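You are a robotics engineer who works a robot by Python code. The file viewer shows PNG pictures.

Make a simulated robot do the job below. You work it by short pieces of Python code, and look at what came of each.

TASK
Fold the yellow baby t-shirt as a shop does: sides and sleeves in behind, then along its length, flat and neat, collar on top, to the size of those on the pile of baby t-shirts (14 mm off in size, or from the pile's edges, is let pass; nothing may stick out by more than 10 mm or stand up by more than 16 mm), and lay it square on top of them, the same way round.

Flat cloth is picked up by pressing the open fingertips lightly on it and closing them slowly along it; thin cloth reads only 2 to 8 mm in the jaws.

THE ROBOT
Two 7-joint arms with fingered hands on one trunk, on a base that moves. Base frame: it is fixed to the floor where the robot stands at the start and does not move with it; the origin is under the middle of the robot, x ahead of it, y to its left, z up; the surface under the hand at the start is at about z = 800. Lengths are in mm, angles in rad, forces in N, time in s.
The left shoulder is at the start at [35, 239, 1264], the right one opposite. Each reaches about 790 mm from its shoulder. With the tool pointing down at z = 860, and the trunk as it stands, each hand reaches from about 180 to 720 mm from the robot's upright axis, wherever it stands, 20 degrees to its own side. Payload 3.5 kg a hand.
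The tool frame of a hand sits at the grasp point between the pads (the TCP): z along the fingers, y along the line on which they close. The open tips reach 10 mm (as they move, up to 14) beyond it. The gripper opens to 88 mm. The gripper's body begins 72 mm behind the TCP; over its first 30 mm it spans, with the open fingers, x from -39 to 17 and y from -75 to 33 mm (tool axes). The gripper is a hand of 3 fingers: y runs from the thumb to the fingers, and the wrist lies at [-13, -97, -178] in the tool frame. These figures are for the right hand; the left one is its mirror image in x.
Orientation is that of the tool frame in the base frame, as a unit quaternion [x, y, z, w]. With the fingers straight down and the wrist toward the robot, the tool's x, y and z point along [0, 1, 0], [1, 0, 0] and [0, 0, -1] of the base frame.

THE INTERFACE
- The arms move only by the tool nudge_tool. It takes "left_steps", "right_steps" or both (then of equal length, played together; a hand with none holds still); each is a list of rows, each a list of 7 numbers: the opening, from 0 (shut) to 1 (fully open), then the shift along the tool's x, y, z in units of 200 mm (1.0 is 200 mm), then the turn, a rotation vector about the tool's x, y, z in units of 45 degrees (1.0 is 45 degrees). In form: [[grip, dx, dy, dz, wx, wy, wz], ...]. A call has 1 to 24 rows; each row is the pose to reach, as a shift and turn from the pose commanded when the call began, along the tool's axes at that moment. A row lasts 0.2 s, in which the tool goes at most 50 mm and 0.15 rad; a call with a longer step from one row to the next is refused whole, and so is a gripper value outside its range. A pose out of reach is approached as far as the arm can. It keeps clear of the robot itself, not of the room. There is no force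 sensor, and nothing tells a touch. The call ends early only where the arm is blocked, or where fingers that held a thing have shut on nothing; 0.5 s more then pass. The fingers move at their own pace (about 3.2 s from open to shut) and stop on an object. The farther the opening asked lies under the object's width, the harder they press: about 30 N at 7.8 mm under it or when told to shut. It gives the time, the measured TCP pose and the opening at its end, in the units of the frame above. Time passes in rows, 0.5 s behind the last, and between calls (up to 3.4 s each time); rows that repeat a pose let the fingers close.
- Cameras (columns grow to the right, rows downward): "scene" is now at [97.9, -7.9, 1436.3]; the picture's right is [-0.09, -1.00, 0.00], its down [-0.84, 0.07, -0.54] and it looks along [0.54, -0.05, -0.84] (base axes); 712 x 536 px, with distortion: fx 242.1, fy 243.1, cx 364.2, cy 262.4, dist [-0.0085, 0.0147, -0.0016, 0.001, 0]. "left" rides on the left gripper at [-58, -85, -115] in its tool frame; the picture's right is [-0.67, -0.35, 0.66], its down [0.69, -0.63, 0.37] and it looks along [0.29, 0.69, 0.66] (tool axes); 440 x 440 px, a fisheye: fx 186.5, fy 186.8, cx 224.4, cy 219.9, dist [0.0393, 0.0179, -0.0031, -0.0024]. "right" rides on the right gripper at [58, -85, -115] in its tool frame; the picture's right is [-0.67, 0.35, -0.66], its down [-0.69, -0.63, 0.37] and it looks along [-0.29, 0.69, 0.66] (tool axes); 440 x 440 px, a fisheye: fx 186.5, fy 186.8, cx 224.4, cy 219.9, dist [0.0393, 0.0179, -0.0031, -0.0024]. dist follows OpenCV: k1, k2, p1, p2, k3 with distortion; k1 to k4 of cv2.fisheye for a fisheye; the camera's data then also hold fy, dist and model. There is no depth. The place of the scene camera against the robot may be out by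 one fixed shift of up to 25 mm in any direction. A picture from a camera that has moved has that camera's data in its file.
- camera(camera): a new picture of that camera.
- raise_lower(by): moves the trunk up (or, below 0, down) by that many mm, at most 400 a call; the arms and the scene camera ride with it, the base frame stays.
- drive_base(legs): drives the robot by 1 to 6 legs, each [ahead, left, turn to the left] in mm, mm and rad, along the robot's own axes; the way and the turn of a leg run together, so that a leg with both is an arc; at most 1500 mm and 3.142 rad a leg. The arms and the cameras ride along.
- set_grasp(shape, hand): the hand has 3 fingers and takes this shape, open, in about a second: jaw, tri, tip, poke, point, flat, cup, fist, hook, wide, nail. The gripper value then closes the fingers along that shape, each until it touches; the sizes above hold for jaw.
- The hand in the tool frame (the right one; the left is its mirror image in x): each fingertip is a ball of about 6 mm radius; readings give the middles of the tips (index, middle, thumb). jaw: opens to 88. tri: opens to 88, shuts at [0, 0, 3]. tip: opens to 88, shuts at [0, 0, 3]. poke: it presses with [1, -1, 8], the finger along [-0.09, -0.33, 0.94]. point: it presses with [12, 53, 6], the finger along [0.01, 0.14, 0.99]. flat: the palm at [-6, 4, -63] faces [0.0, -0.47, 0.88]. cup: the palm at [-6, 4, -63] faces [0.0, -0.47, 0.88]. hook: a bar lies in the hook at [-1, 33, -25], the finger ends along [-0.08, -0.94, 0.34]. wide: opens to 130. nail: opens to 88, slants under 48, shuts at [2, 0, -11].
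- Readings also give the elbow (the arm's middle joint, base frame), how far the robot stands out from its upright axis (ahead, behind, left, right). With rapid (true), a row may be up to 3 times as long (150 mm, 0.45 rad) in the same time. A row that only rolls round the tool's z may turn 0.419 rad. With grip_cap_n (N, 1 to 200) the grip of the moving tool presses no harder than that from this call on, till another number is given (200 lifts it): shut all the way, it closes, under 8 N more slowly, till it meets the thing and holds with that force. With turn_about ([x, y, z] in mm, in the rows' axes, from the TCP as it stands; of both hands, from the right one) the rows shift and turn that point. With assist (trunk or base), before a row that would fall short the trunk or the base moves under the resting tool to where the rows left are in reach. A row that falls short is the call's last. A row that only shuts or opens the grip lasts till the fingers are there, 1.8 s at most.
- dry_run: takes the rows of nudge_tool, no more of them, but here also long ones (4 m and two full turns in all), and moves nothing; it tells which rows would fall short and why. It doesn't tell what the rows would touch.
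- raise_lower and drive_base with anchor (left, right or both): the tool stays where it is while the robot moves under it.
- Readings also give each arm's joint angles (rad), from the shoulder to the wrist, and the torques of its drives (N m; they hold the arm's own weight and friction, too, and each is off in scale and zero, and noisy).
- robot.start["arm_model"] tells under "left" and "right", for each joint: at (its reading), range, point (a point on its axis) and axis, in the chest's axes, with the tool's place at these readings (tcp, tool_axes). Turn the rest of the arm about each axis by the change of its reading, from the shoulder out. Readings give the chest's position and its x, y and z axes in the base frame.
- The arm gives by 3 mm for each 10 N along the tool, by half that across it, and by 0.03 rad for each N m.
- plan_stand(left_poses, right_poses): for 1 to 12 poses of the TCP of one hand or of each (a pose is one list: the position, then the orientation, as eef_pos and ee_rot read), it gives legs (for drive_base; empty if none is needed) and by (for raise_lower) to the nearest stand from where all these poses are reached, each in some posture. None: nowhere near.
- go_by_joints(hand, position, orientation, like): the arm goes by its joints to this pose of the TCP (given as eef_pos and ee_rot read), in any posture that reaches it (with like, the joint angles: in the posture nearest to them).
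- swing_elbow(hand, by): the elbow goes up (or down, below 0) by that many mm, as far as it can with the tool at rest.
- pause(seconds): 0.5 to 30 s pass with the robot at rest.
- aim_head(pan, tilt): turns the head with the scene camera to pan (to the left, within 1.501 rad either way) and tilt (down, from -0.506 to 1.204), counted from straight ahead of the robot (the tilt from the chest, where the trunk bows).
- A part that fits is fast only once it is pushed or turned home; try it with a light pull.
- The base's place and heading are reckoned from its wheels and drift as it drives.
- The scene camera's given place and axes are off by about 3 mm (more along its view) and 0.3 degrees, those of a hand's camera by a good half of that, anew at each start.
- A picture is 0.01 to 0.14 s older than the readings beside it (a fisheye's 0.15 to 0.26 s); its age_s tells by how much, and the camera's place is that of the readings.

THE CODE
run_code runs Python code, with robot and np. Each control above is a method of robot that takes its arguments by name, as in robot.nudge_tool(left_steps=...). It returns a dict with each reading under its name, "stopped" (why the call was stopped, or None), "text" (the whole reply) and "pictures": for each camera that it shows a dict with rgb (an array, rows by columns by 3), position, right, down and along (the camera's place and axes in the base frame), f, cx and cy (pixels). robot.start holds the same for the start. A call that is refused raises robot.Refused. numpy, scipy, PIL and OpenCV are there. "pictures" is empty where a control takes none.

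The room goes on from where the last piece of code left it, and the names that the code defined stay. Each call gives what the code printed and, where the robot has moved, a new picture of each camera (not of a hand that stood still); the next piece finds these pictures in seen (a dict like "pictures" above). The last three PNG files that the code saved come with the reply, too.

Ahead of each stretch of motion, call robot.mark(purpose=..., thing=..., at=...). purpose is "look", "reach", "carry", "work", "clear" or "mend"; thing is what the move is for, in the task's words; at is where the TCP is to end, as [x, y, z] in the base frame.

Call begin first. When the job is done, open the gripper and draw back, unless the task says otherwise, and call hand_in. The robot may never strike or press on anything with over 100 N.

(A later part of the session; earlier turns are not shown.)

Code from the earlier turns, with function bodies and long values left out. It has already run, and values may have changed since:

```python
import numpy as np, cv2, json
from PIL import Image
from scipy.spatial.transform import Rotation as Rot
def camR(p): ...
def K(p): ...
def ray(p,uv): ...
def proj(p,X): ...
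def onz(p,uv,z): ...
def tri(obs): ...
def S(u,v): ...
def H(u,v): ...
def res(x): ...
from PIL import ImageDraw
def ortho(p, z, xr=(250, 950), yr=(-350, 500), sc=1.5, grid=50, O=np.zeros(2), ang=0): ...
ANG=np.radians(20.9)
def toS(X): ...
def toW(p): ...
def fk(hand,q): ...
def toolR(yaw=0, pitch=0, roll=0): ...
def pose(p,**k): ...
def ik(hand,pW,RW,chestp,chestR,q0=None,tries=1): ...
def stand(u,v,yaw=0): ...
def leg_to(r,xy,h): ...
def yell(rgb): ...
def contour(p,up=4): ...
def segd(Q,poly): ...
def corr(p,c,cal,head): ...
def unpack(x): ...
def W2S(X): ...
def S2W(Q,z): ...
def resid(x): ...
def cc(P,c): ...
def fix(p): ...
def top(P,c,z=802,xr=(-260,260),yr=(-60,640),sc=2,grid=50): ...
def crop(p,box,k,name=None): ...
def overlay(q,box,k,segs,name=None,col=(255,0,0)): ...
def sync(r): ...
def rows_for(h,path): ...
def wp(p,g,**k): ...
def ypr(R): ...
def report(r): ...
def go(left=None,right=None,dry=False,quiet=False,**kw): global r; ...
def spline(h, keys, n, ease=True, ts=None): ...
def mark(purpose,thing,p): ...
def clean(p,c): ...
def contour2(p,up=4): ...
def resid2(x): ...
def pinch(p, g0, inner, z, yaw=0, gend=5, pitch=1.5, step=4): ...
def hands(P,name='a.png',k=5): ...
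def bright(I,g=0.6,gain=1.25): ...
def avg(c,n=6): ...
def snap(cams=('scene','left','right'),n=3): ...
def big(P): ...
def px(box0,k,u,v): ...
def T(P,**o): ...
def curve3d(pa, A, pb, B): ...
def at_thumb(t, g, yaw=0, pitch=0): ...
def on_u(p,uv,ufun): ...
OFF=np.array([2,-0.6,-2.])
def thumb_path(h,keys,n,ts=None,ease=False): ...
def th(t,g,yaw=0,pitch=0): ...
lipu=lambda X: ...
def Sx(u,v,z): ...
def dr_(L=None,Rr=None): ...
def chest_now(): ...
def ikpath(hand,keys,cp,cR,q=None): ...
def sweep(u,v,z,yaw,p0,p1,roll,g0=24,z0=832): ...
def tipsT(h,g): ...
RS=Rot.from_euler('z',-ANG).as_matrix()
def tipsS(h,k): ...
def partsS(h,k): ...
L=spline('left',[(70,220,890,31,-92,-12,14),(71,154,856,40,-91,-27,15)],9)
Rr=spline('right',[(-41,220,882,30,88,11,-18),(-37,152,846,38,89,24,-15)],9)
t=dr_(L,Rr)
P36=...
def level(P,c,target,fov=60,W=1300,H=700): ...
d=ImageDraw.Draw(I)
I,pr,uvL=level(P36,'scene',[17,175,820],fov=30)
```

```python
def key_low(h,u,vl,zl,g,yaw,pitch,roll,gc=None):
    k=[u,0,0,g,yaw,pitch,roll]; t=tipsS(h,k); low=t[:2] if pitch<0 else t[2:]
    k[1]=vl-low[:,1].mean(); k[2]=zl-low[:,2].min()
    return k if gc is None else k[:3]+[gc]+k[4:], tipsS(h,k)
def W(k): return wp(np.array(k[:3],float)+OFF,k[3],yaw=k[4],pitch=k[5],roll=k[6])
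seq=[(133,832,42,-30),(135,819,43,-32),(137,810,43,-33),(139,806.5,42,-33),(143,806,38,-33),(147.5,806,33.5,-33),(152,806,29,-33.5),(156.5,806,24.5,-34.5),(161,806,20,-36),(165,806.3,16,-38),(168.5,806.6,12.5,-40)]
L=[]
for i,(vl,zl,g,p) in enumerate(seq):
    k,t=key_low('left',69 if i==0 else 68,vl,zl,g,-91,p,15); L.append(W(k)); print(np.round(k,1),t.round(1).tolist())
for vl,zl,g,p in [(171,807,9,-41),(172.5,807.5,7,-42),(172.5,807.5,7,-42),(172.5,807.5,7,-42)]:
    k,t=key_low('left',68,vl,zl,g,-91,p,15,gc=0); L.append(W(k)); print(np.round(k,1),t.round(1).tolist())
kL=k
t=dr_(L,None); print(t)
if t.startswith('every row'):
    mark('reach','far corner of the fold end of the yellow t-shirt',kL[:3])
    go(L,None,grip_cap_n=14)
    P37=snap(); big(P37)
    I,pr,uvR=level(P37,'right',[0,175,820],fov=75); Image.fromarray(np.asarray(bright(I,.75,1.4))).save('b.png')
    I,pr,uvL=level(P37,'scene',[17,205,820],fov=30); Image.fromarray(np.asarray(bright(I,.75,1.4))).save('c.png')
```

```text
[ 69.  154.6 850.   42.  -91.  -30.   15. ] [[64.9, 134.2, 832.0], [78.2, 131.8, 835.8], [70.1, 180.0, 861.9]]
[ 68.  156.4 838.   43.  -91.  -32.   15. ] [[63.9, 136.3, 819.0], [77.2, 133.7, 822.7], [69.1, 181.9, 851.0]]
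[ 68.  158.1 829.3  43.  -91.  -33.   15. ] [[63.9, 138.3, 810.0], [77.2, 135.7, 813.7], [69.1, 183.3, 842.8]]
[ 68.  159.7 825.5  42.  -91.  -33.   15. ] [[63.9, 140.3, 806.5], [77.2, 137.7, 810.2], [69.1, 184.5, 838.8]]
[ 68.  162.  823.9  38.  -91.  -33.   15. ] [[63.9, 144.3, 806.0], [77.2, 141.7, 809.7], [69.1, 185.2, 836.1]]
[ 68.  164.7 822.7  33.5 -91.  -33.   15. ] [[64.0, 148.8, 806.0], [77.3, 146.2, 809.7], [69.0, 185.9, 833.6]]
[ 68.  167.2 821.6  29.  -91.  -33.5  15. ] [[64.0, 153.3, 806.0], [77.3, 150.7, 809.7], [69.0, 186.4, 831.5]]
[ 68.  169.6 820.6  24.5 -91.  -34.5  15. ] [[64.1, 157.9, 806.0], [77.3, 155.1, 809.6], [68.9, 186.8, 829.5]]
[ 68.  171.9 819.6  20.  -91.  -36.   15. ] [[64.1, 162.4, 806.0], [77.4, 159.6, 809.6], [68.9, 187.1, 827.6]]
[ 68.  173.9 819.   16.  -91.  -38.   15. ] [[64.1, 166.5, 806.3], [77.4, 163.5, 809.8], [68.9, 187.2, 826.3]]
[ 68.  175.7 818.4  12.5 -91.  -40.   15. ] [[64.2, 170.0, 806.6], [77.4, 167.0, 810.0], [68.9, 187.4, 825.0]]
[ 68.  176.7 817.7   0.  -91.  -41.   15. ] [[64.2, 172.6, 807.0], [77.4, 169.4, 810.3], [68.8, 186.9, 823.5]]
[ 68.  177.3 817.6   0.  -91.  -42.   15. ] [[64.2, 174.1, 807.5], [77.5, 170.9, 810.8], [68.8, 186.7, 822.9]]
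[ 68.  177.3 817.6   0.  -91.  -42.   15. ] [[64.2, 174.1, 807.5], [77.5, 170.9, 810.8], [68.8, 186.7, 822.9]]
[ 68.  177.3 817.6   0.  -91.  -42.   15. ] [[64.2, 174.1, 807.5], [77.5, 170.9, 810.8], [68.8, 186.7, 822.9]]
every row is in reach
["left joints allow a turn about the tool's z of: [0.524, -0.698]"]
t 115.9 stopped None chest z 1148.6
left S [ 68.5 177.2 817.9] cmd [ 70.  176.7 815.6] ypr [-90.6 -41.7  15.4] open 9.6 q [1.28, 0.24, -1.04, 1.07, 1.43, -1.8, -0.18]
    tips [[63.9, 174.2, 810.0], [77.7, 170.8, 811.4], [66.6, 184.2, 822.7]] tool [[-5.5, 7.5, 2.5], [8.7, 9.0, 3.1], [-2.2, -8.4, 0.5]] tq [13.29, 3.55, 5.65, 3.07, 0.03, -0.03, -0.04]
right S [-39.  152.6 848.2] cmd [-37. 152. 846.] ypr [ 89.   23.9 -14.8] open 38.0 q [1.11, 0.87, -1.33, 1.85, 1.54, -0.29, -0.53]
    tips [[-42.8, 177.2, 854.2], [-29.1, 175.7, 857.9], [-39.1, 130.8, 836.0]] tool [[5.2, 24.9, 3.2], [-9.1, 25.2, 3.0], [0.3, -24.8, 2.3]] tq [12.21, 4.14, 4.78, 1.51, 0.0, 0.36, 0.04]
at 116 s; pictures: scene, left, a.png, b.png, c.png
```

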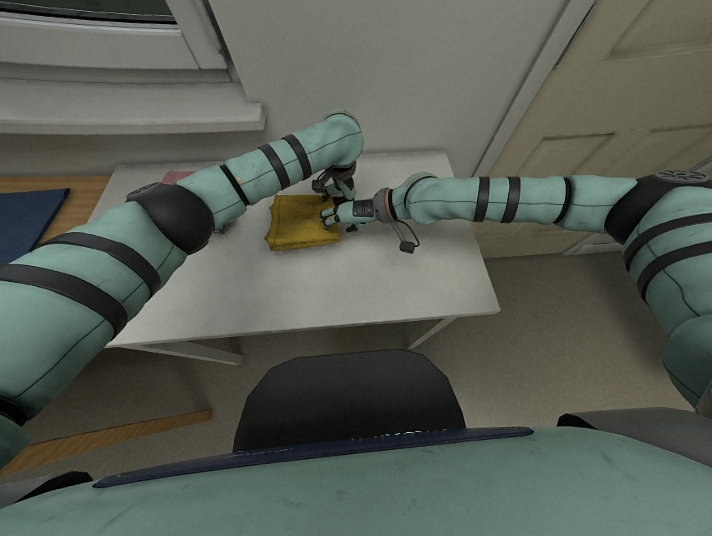

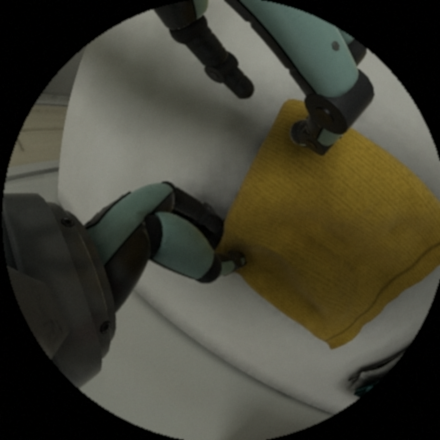

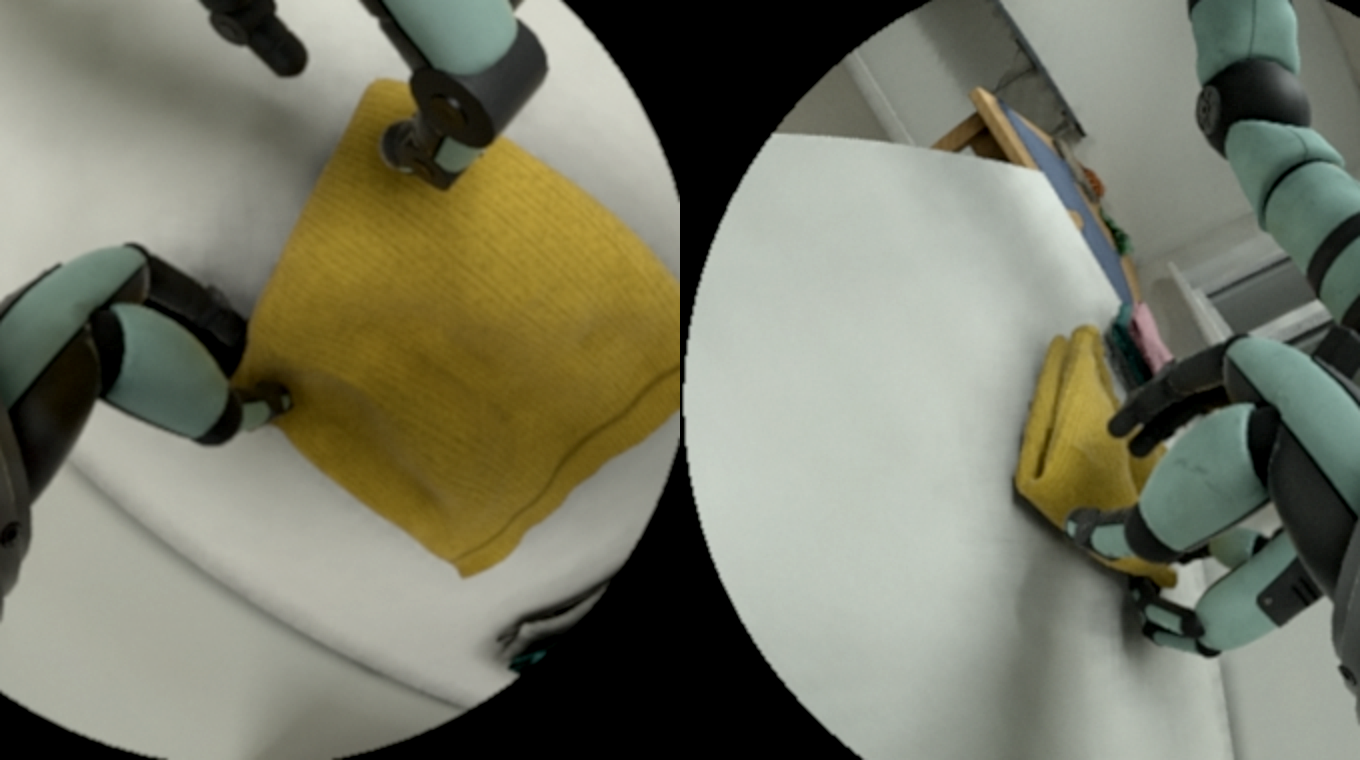

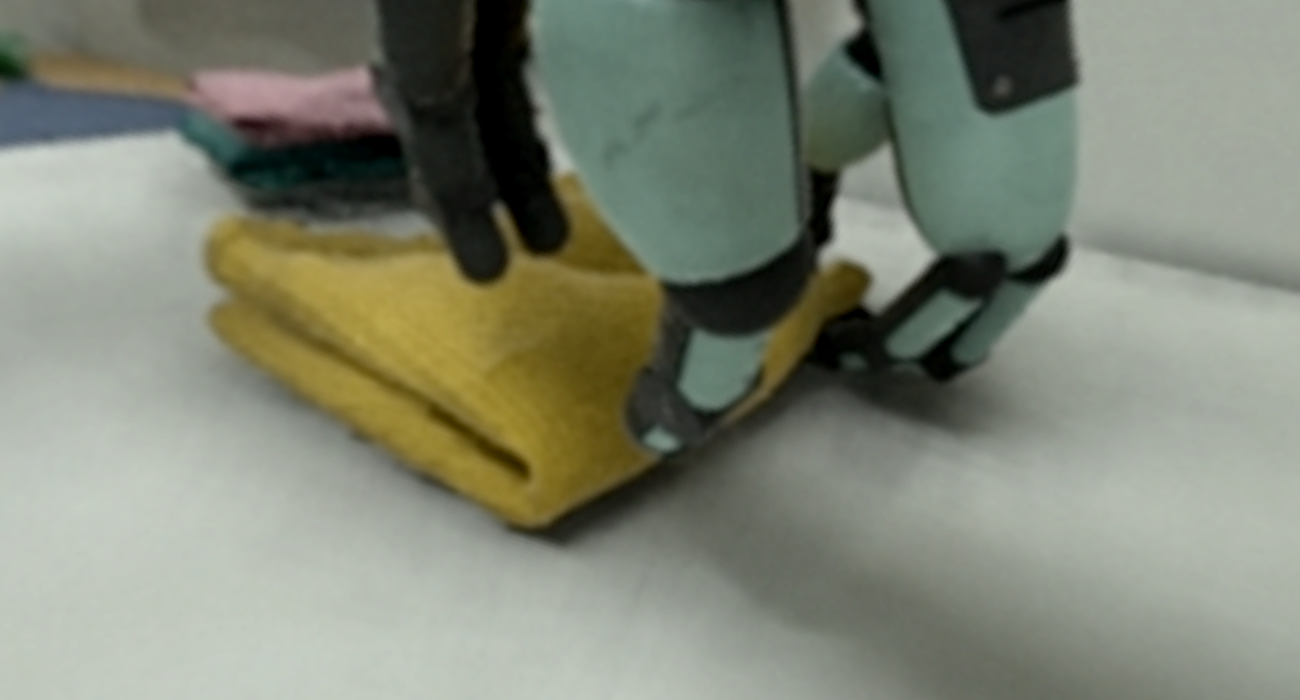

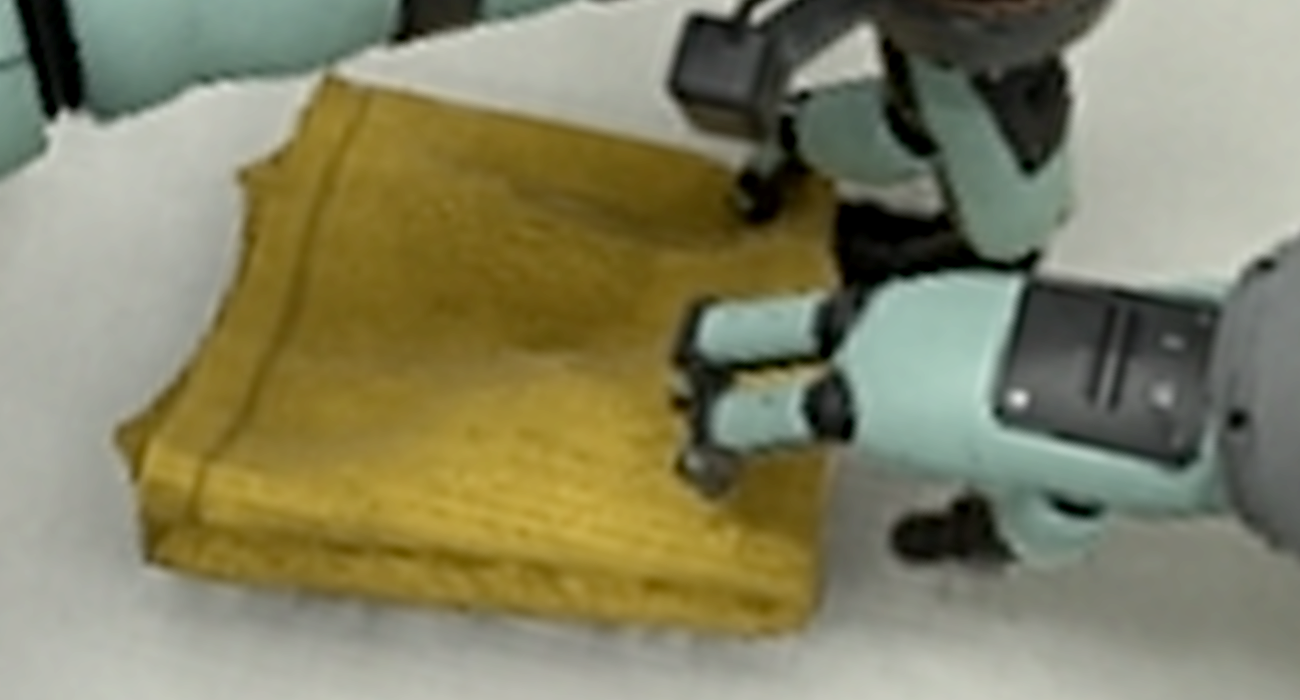

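```python
L=spline('left',[(68,179.5,848,0,-91,-40,15)],4)
t=dr_(L,None); print(t)
def views(P,tr=[0,175,820],ts=[17,205,820],fr=75,fs=30):
    big(P)
    I,pr,uv=level(P,'right',tr,fov=fr); Image.fromarray(np.asarray(bright(I,.75,1.4))).save('b.png')
    I,pr2,uv2=level(P,'scene',ts,fov=fs); Image.fromarray(np.asarray(bright(I,.75,1.4))).save('c.png')
    return pr,uv,pr2,uv2
if t.startswith('every row'):
    mark('work','lift the fold end of the yellow t-shirt',[68,179.5,848])
    go(L,None)
    P38=snap(); pr,uvR,pr2,uvS=views(P38)
    I=Image.open('b.png'); d=ImageDraw.Draw(I)
    for u in (-58,-37,-15,10):
        d.line([pr([u,153,800]),pr([u,153,830])],fill='blue')
        for z in (800,810,820,830): x,y=pr([u,153,z]); d.line([(x-5,y),(x+5,y)],fill='red')
    I.save('b.png')
```

```text
every row is in reach
["left joints allow a turn about the tool's z of: [0.698, -1.222]"]
t 117.3 stopped None chest z 1148.6
left S [ 66.8 180.5 849.9] cmd [ 68.  179.5 848. ] ypr [-91.  -39.8  15.1] open 7.3 q [1.3, 0.3, -1.0, 1.18, 1.51, -1.87, -0.12]
    tips [[62.0, 177.2, 842.1], [76.3, 174.7, 844.1], [65.8, 188.8, 854.4]] tool [[-5.5, 7.5, 2.5], [9.1, 8.0, 3.4], [-1.6, -9.3, 1.5]] tq [14.3, 2.67, 6.13, 3.06, 0.06, -0.02, -0.06]
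right S [-38.9 152.7 848.1] cmd [-37. 152. 846.] ypr [ 89.   23.9 -14.8] open 38.0 q [1.11, 0.87, -1.33, 1.85, 1.54, -0.29, -0.53]
    tips [[-42.6, 177.3, 854.1], [-28.9, 175.8, 857.8], [-39.0, 131.0, 835.9]] tool [[5.2, 24.9, 3.2], [-9.1, 25.2, 3.0], [0.3, -24.8, 2.3]] tq [12.36, 4.17, 4.72, 1.54, -0.02, 0.34, 0.05]
at 117 s; pictures: scene, left, a.png, c.png, b.png
```

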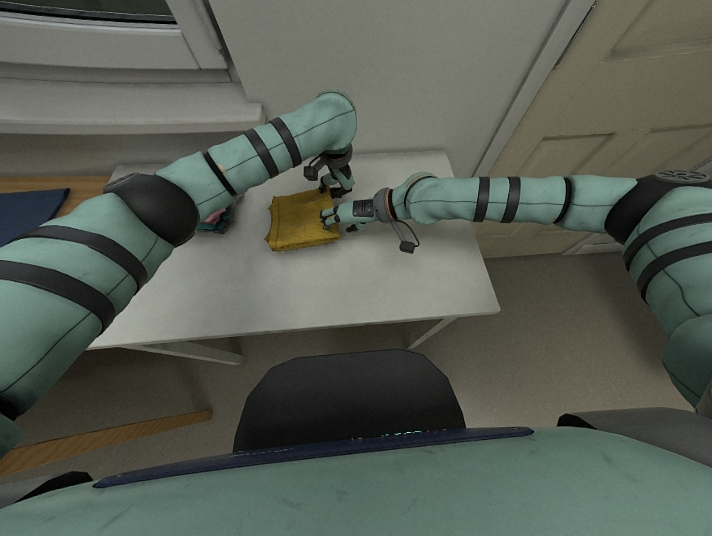

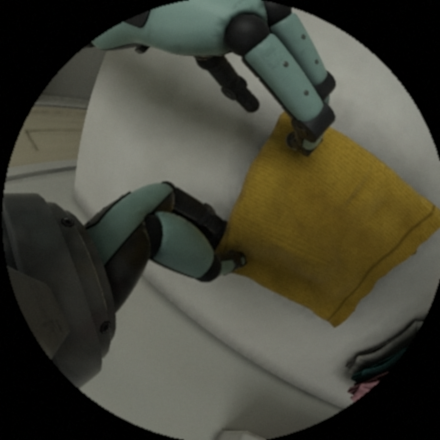

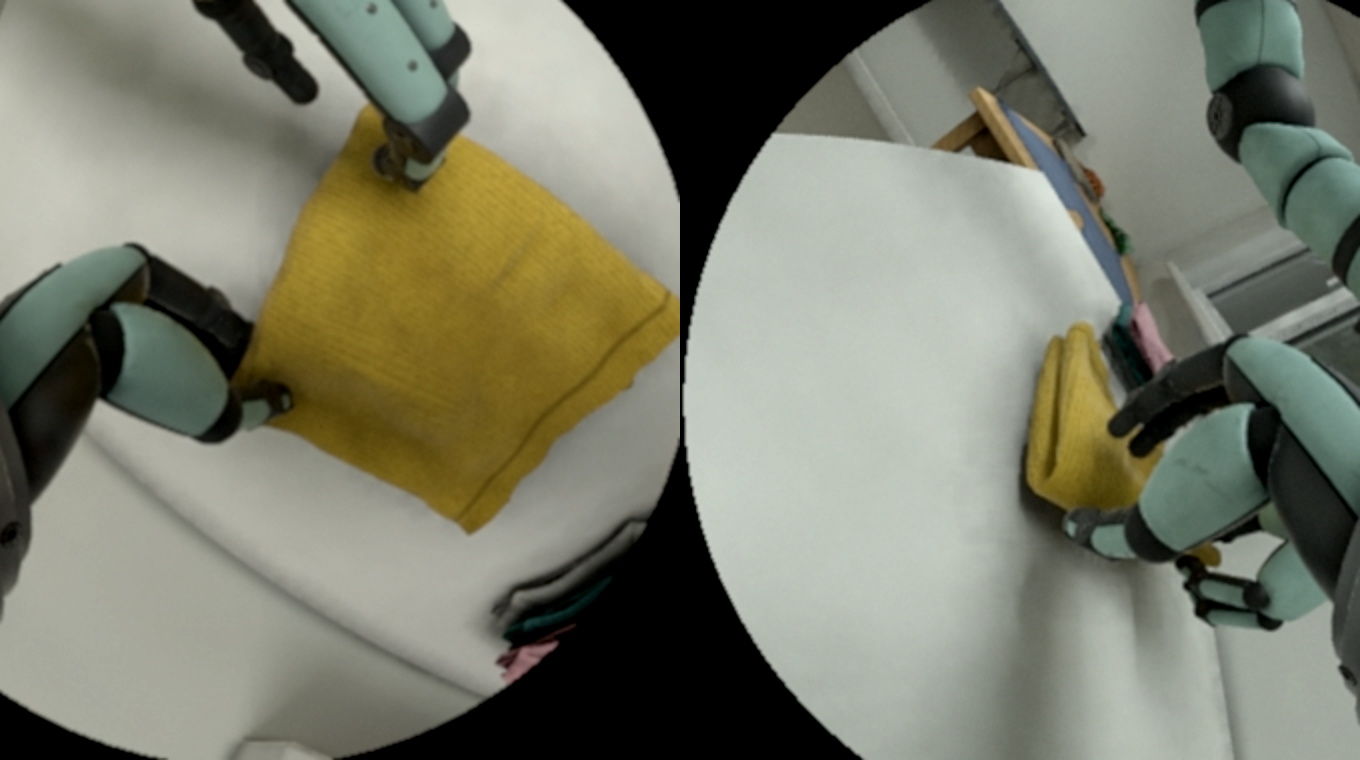

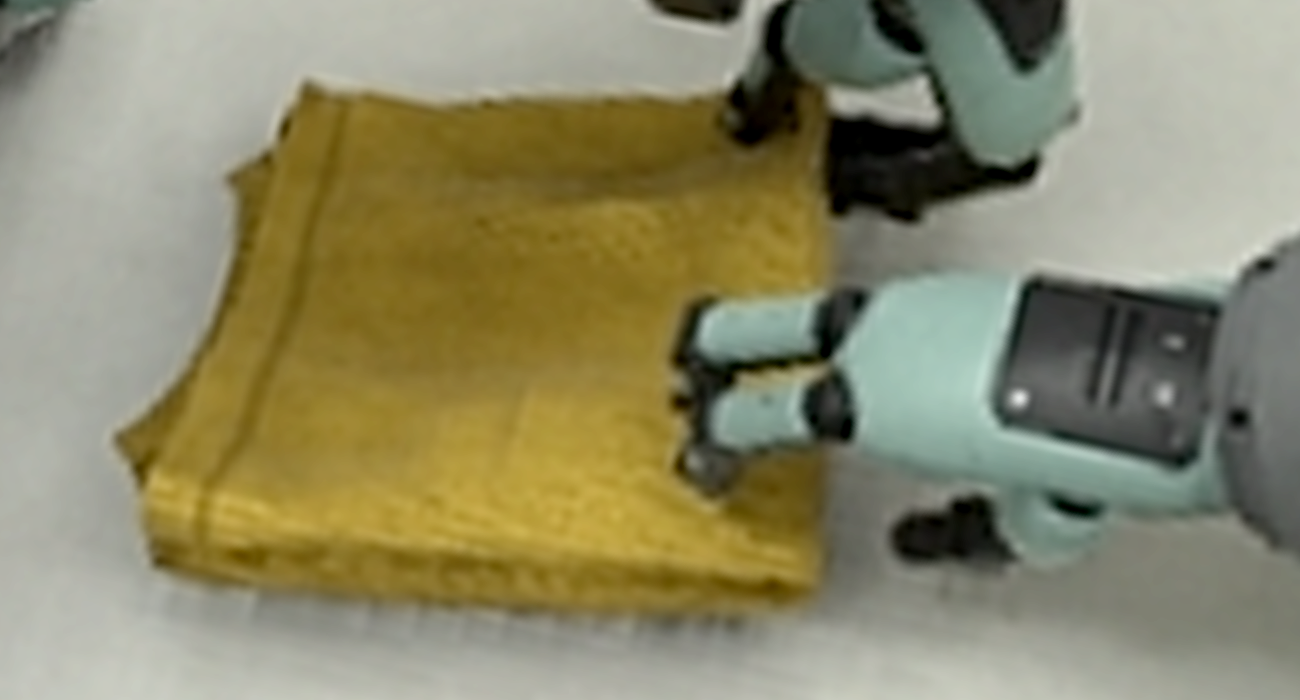

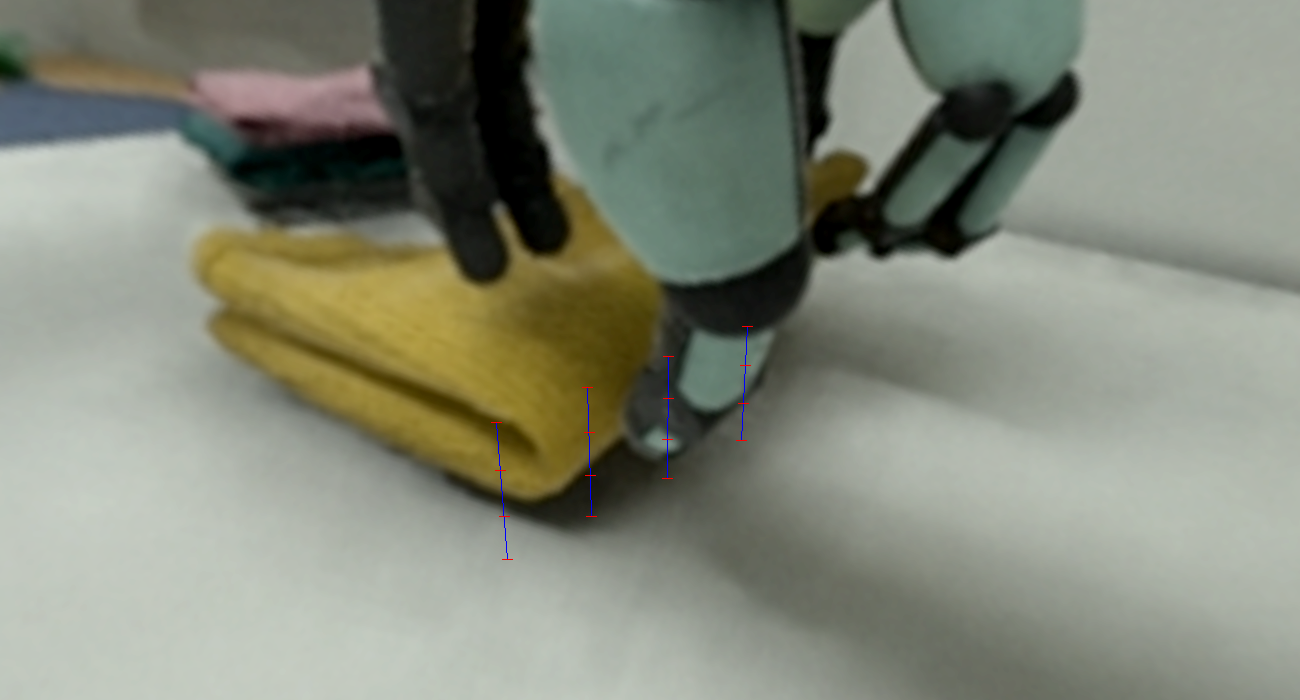

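```python
print(T(P38,right=uvR[492,535],scene=uvS[598,808],left=px((100,60),2,366,104)))
print('hem near corner',T(P38,right=uvR[255,197],scene=uvS[490,147]))
print('shoulder near corner',T(P38,right=uvR[322,210],scene=uvS[562,155]))
print('far fold corner',T(P38,right=uvR[158,860],scene=uvS[88,826]))
A=top(P38,'left',z=825,xr=(-100,130),yr=(100,360),sc=3,grid=20); B=top(P38,'scene',z=825,xr=(-100,130),yr=(100,360),sc=3,grid=20)
Image.fromarray(np.hstack([np.asarray(A),np.asarray(B)])).save('a.png')
```

```text
(array([-47.7, 152.9, 814.4]), [array([4. , 1.4]), array([1. , 1.4]), array([2.5, 1.1])])
hem near corner (array([-58.6, 310.3, 828.4]), [array([2.2, 1.2]), array([0.1, 1.7])])
shoulder near corner (array([-61. , 310.7, 805.4]), [array([0.9, 0.5]), array([0. , 0.7])])
far fold corner (array([ 79.5, 172.7, 856.7]), [array([0.2, 0.1]), array([-0.1,  0.1])])
at 117 s; pictures: a.png
```

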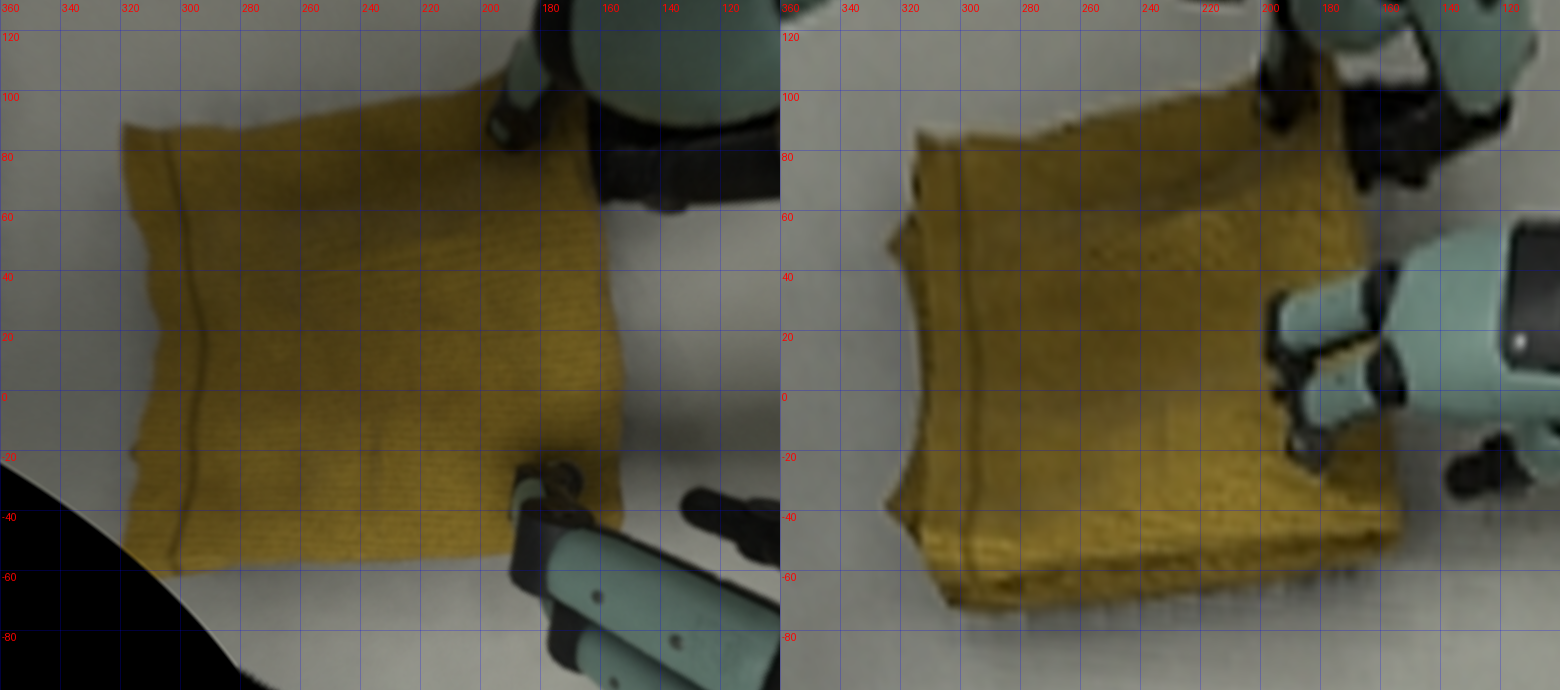

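```python
seq=[(-37,133,826,43,28,-15),(-34,136,816,48,32,-15),(-32,139,809.5,51,36,-15),(-31,144,807.5,47,39,-15),(-31,149,807.3,42,41,-15),(-31,153.5,807.5,37,42,-15),(-31,157.5,808,32,42,-15),(-31,161,809.5,27,42,-15),(-31,164,812,22,42,-15),(-31,166.5,814.5,17,42,-15),(-31,168.5,817.5,12.5,42,-15)]
Rr=[]
for (u,vl,zl,g,p,ro) in seq:
    k,t=key_low('right',u,vl,zl,g,90,p,ro); Rr.append(W(k)); print(np.round(k,1),t.round(1).tolist(),partsS('right',k)['cam'])
for vl,zl,g,p in [(169.5,820,9,42),(170,822,7,42),(170,823,7,42),(170,823,7,42),(170,823,7,42)]:
    k,t=key_low('right',-31,vl,zl,g,90,p,-15,gc=0); Rr.append(W(k)); print(np.round(k,1),t.round(1).tolist())
kR=k
t=dr_(None,Rr); print(t)
```

```text
[-37.  157.  841.5  43.   90.   28.  -15. ] [[-40.7, 183.6, 849.6], [-27.4, 181.5, 853.4], [-36.4, 133.0, 826.0]] [-123.   37.  886.]
[-34.  161.  834.5  48.   90.   32.  -15. ] [[-37.7, 189.0, 845.7], [-24.4, 186.7, 849.4], [-33.4, 136.0, 816.0]] [-120.   38.  871.]
[-32.  163.9 830.6  51.   90.   36.  -15. ] [[-35.7, 192.3, 844.6], [-22.4, 189.7, 848.1], [-31.4, 139.0, 809.5]] [-118.   39.  858.]
[-31.  166.2 828.6  47.   90.   39.  -15. ] [[-34.7, 192.2, 842.8], [-21.4, 189.5, 846.2], [-30.4, 144.0, 807.5]] [-117.   40.  850.]
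[-31.  168.5 827.5  42.   90.   41.  -15. ] [[-34.7, 192.2, 841.0], [-21.4, 189.3, 844.3], [-30.4, 149.0, 807.3]] [-117.   41.  844.]
[-31.  170.8 826.4  37.   90.   42.  -15. ] [[-34.7, 192.4, 838.6], [-21.4, 189.5, 841.8], [-30.4, 153.5, 807.5]] [-117.   43.  841.]
[-31.  173.  825.2  32.   90.   42.  -15. ] [[-34.7, 192.7, 835.7], [-21.4, 189.7, 839.0], [-30.4, 157.5, 808.0]] [-117.   46.  840.]
[-31.  174.6 825.   27.   90.   42.  -15. ] [[-34.7, 192.5, 833.9], [-21.4, 189.5, 837.1], [-30.4, 161.0, 809.5]] [-117.   47.  840.]
[-31.  175.8 825.8  22.   90.   42.  -15. ] [[-34.7, 191.8, 833.0], [-21.4, 188.8, 836.3], [-30.4, 164.0, 812.0]] [-117.   48.  840.]
[-31.  176.4 826.7  17.   90.   42.  -15. ] [[-34.7, 190.5, 832.2], [-21.4, 187.6, 835.5], [-30.4, 166.5, 814.5]] [-117.   49.  841.]
[-31.  176.7 828.2  12.5  90.   42.  -15. ] [[-34.7, 189.2, 832.2], [-21.4, 186.3, 835.4], [-30.4, 168.5, 817.5]] [-117.   49.  843.]
[-31.  176.4 829.5   0.   90.   42.  -15. ] [[-34.7, 187.6, 832.3], [-21.4, 184.6, 835.6], [-30.4, 169.5, 820.0]]
[-31.  176.2 830.8   0.   90.   42.  -15. ] [[-34.7, 186.6, 833.0], [-21.4, 183.7, 836.3], [-30.4, 170.0, 822.0]]
[-31.  176.2 831.8   0.   90.   42.  -15. ] [[-34.7, 186.6, 834.0], [-21.4, 183.7, 837.3], [-30.4, 170.0, 823.0]]
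[-31.  176.2 831.8   0.   90.   42.  -15. ] [[-34.7, 186.6, 834.0], [-21.4, 183.7, 837.3], [-30.4, 170.0, 823.0]]
[-31.  176.2 831.8   0.   90.   42.  -15. ] [[-34.7, 186.6, 834.0], [-21.4, 183.7, 837.3], [-30.4, 170.0, 823.0]]
every row is in reach
at 117 s; pictures: scene
```

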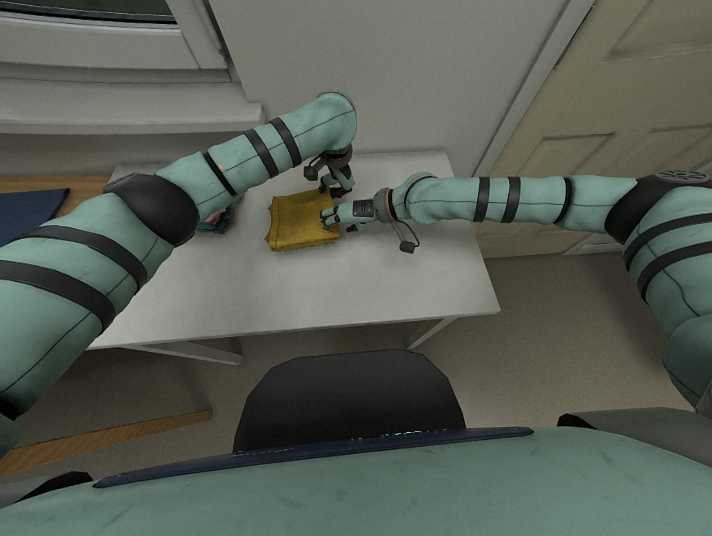

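```python
mark('reach','near corner of the fold end of the yellow t-shirt',kR[:3])
go(None,Rr,grip_cap_n=14)
P39=snap(); pr,uvR,pr2,uvS=views(P39,tr=[-10,190,830],fr=85)
```

```text
["right joints allow a turn about the tool's z of: [2.967, -1.745]"]
t 121.8 stopped None chest z 1148.6
left S [ 66.7 180.4 849.8] cmd [ 68.  179.5 848. ] ypr [-91.  -39.8  15.1] open 6.9 q [1.3, 0.29, -1.0, 1.18, 1.51, -1.87, -0.12]
    tips [[62.0, 177.1, 842.0], [76.3, 174.6, 844.0], [65.7, 188.7, 854.3]] tool [[-5.5, 7.5, 2.5], [9.1, 8.0, 3.4], [-1.6, -9.3, 1.5]] tq [14.05, 3.1, 6.33, 3.0, -0.02, -0.02, -0.06]
right S [-31.1 176.8 831.7] cmd [-29.  175.6 829.8] ypr [ 90.2  42.  -15.2] open 11.2 q [0.68, 0.6, -0.86, 1.62, 2.22, -0.55, -1.4]
    tips [[-35.3, 188.0, 835.3], [-22.2, 185.2, 839.9], [-31.9, 173.1, 826.6]] tool [[5.3, 10.7, 3.6], [-8.7, 11.7, 1.9], [1.2, -6.2, 1.0]] tq [10.18, 2.54, 3.84, 3.14, 0.28, 0.08, -0.01]
at 122 s; pictures: scene, right, a.png, b.png, c.png
```

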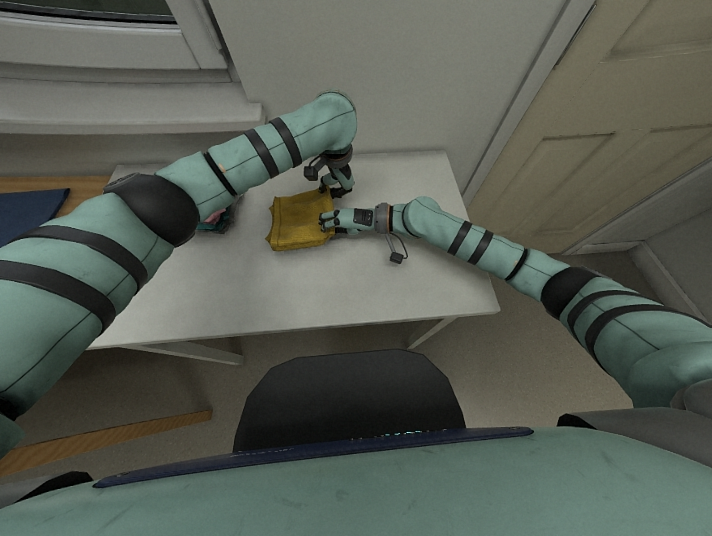

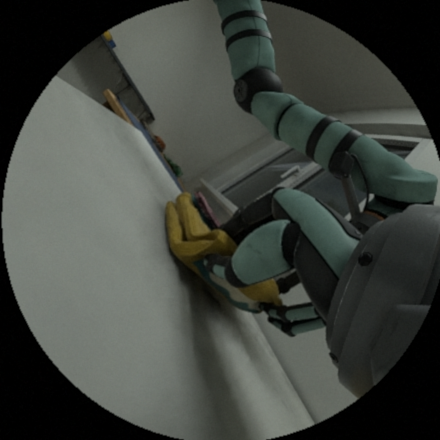

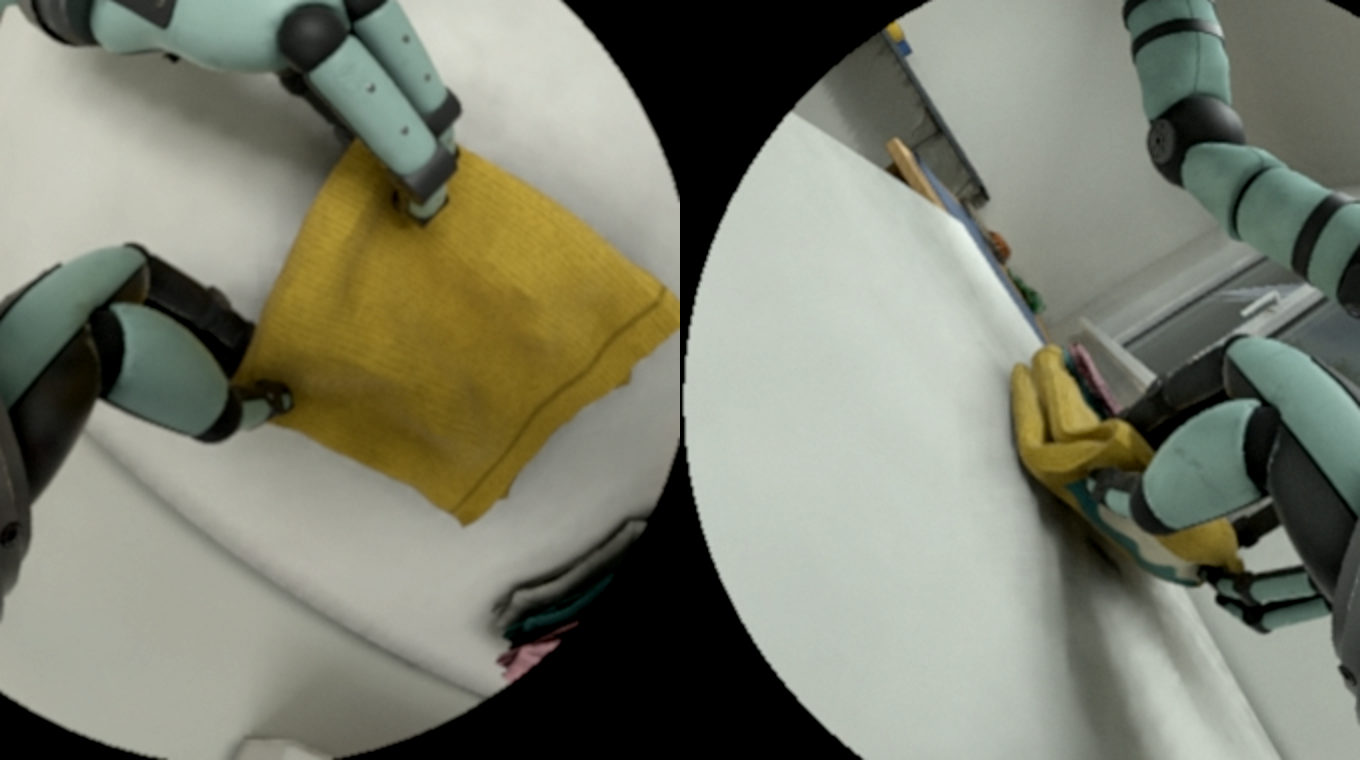

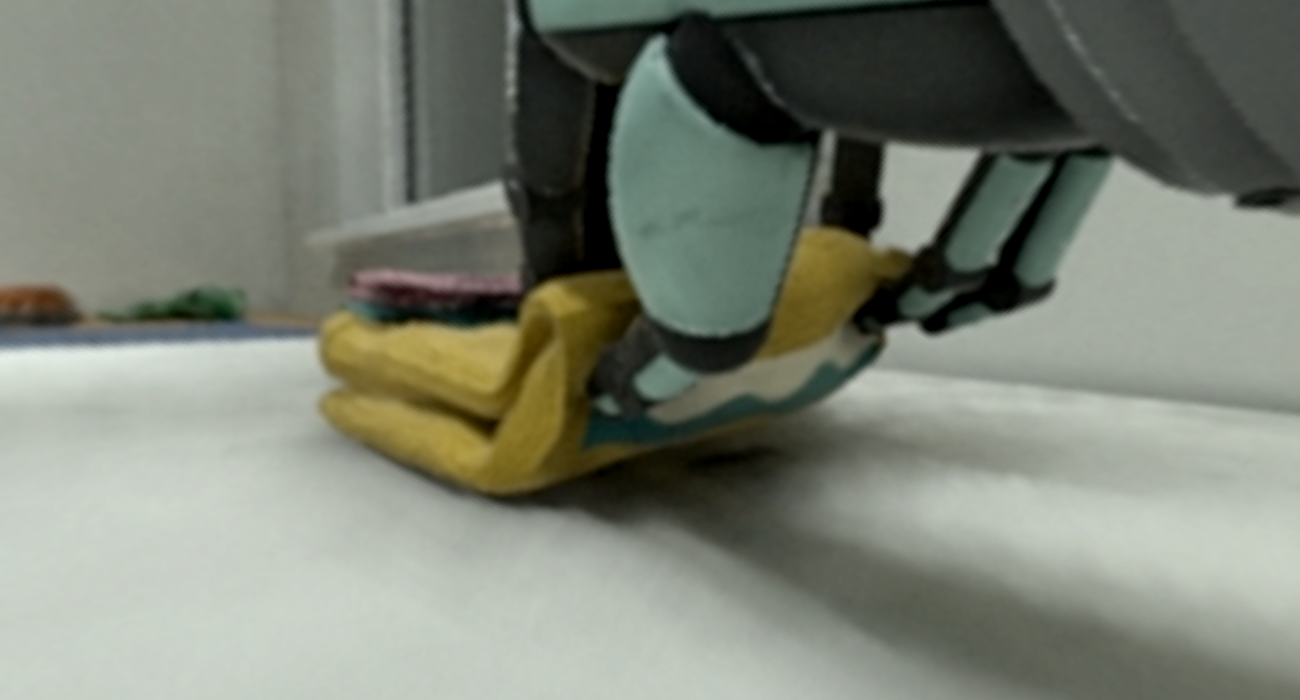

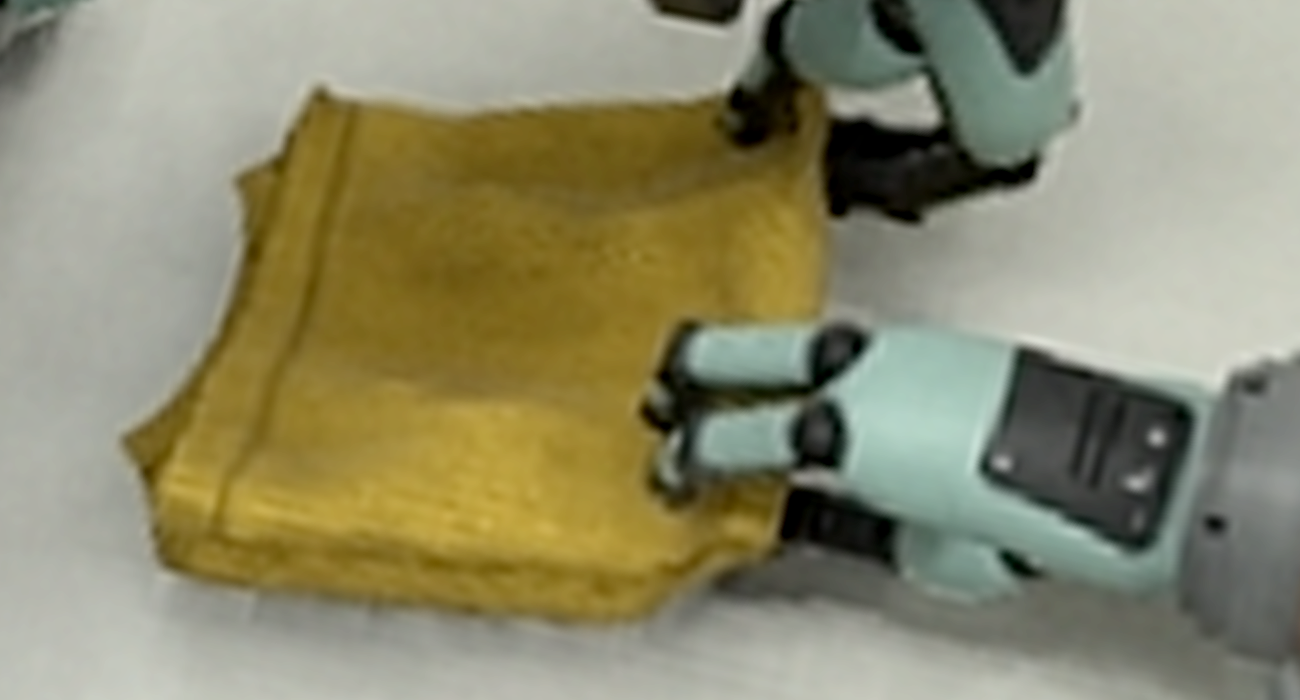

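```python
def pair(cu,cv,cz,psi,tilt,g=0,half=49.7,dz=0,rl=15,rr=-11):
    # tilt>0: both hands point toward +v
    e=np.array([np.cos(np.radians(psi)),np.sin(np.radians(psi))])*half
    return (cu+e[0],cv+e[1],cz+dz,g,-92+psi-1.3,-tilt,rl),(cu-e[0],cv-e[1],cz-dz,g,88+psi-0.3,tilt,rr)
ks=[pair(21,176,875,2,41,dz=3,rr=-13,half=49.4),pair(28,166,928,0.5,36),pair(39,148,982,-2.5,12),pair(50,126,1024,-5.5,-25)]
ts=[0,.2,.42,.68,1]
L=spline('left',[k[0] for k in ks],18,ts=ts,ease=False); Rr=spline('right',[k[1] for k in ks],18,ts=ts,ease=False)
for a,b in zip(L,Rr): print(toS(a[0]),ypr(a[1]),toS(b[0]),ypr(b[1]),round(np.linalg.norm(a[0]-b[0]),1))
print(dr_(L,Rr))
```

```text
[ 68.3 179.3 854.9] [-91.  -40.6  15. ] [-28.9 175.5 840.7] [ 90.   41.9 -14.4] 98.4
[ 68.9 178.9 863. ] [-91.1 -40.9  15. ] [-28.8 175.1 852.3] [ 89.9  41.6 -13.9] 98.4
[ 69.8 178.2 872.1] [-91.2 -41.   15. ] [-28.5 174.6 864.4] [ 89.8  41.3 -13.3] 98.7
[ 70.8 177.3 882.2] [-91.4 -40.9  15. ] [-28.1 173.9 877.3] [ 89.6  40.8 -12.8] 99.1
[ 72.4 175.1 894.3] [-91.7 -40.2  15. ] [-26.9 172.3 891.5] [ 89.3  39.9 -12.1] 99.4
[ 74.4 172.  907.6] [-92.1 -38.9  15. ] [-25.  169.8 906.2] [ 88.9  38.7 -11.5] 99.4
[ 76.5 168.4 921. ] [-92.5 -37.1  15. ] [-22.8 167.1 920.6] [ 88.5  37.1 -11.1] 99.4
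[ 78.6 164.8 933.4] [-93.  -34.9  15. ] [-20.8 164.4 933.6] [ 88.   34.9 -11. ] 99.4
[ 81.  160.7 945.8] [-93.6 -30.9  15. ] [-18.5 161.3 946.2] [ 87.4  30.9 -11. ] 99.5
[ 83.4 156.2 958. ] [-94.3 -25.6  15. ] [-16.  157.9 958.4] [ 86.7  25.6 -11. ] 99.4
[ 85.8 151.5 969.5] [-95.  -19.5  15. ] [-13.5 154.4 969.7] [ 86.   19.5 -11. ] 99.4
[ 88.1 146.9 979.8] [-95.7 -13.4  15. ] [-11.2 151.  979.8] [ 85.3  13.4 -11. ] 99.4
[ 90.2 142.5 988.7] [-96.2  -7.6  15. ] [ -9.  147.6 988.7] [ 84.8   7.6 -11. ] 99.4
[ 92.2 138.2 997.2] [-96.8  -1.6  15. ] [ -7.  144.3 997.2] [ 84.2   1.6 -11. ] 99.4
[  94.2  133.9 1005. ] [-97.3   4.7  15. ] [  -5.   140.9 1005. ] [ 83.7  -4.7 -11. ] 99.4
[  96.   129.7 1012.2] [-97.8  11.2  15. ] [  -3.1  137.6 1012.2] [ 83.2 -11.2 -11. ] 99.4
[  97.8  125.4 1018.6] [-98.3  18.   15. ] [  -1.2  134.2 1018.6] [ 82.7 -18.  -11. ] 99.4
[  99.5  121.2 1024. ] [-98.8  25.   15. ] [   0.5  130.8 1024. ] [ 82.2 -25.  -11. ] 99.4
every row is in reach
at 124 s; pictures: scene
```

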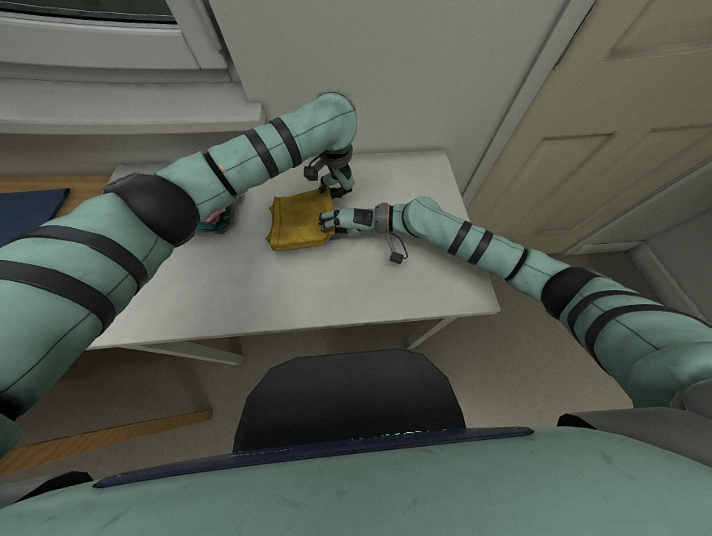

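```python
mark('carry','folded yellow t-shirt, lifted by its fold end to turn it collar up',[50,126,1024])
go(L,Rr)
P40=snap(); pr,uvR,pr2,uvS=views(P40,tr=[50,120,930],ts=[50,120,930],fr=90,fs=50)
```

```text
["left joints allow a turn about the tool's z of: [0.873, -1.571]", "right joints allow a turn about the tool's z of: [1.396, -0.873]"]
t 129.0 stopped None chest z 1149.3
left S [  96.8  121.8 1026.3] cmd [  99.5  121.2 1024. ] ypr [-98.7  25.   14.9] open 6.6 q [1.18, 0.34, -0.32, 1.21, 1.97, -1.54, -0.63]
    tips [[90.2, 112.7, 1025.9], [104.6, 111.0, 1028.4], [97.1, 127.4, 1021.5]] tool [[-6.2, 8.9, 3.1], [8.5, 9.5, 4.4], [-1.1, -7.1, 1.8]] tq [14.32, 3.96, 4.85, 4.85, 0.47, 0.52, 0.06]
right S [  -0.9  133.2 1026.3] cmd [   0.5  130.8 1024. ] ypr [ 82.  -25.2 -11. ] open 10.2 q [2.14, 0.68, -1.77, 1.6, 2.29, -1.19, 0.03]
    tips [[-4.3, 140.6, 1019.3], [9.4, 142.3, 1020.6], [-2.2, 126.2, 1028.0]] tool [[4.9, 9.2, 2.5], [-8.7, 11.9, 2.4], [0.5, -7.2, 1.4]] tq [14.74, 4.36, 4.13, -2.32, -0.11, 0.06, -0.01]
at 129 s; pictures: scene, right, left, a.png, b.png, c.png
```

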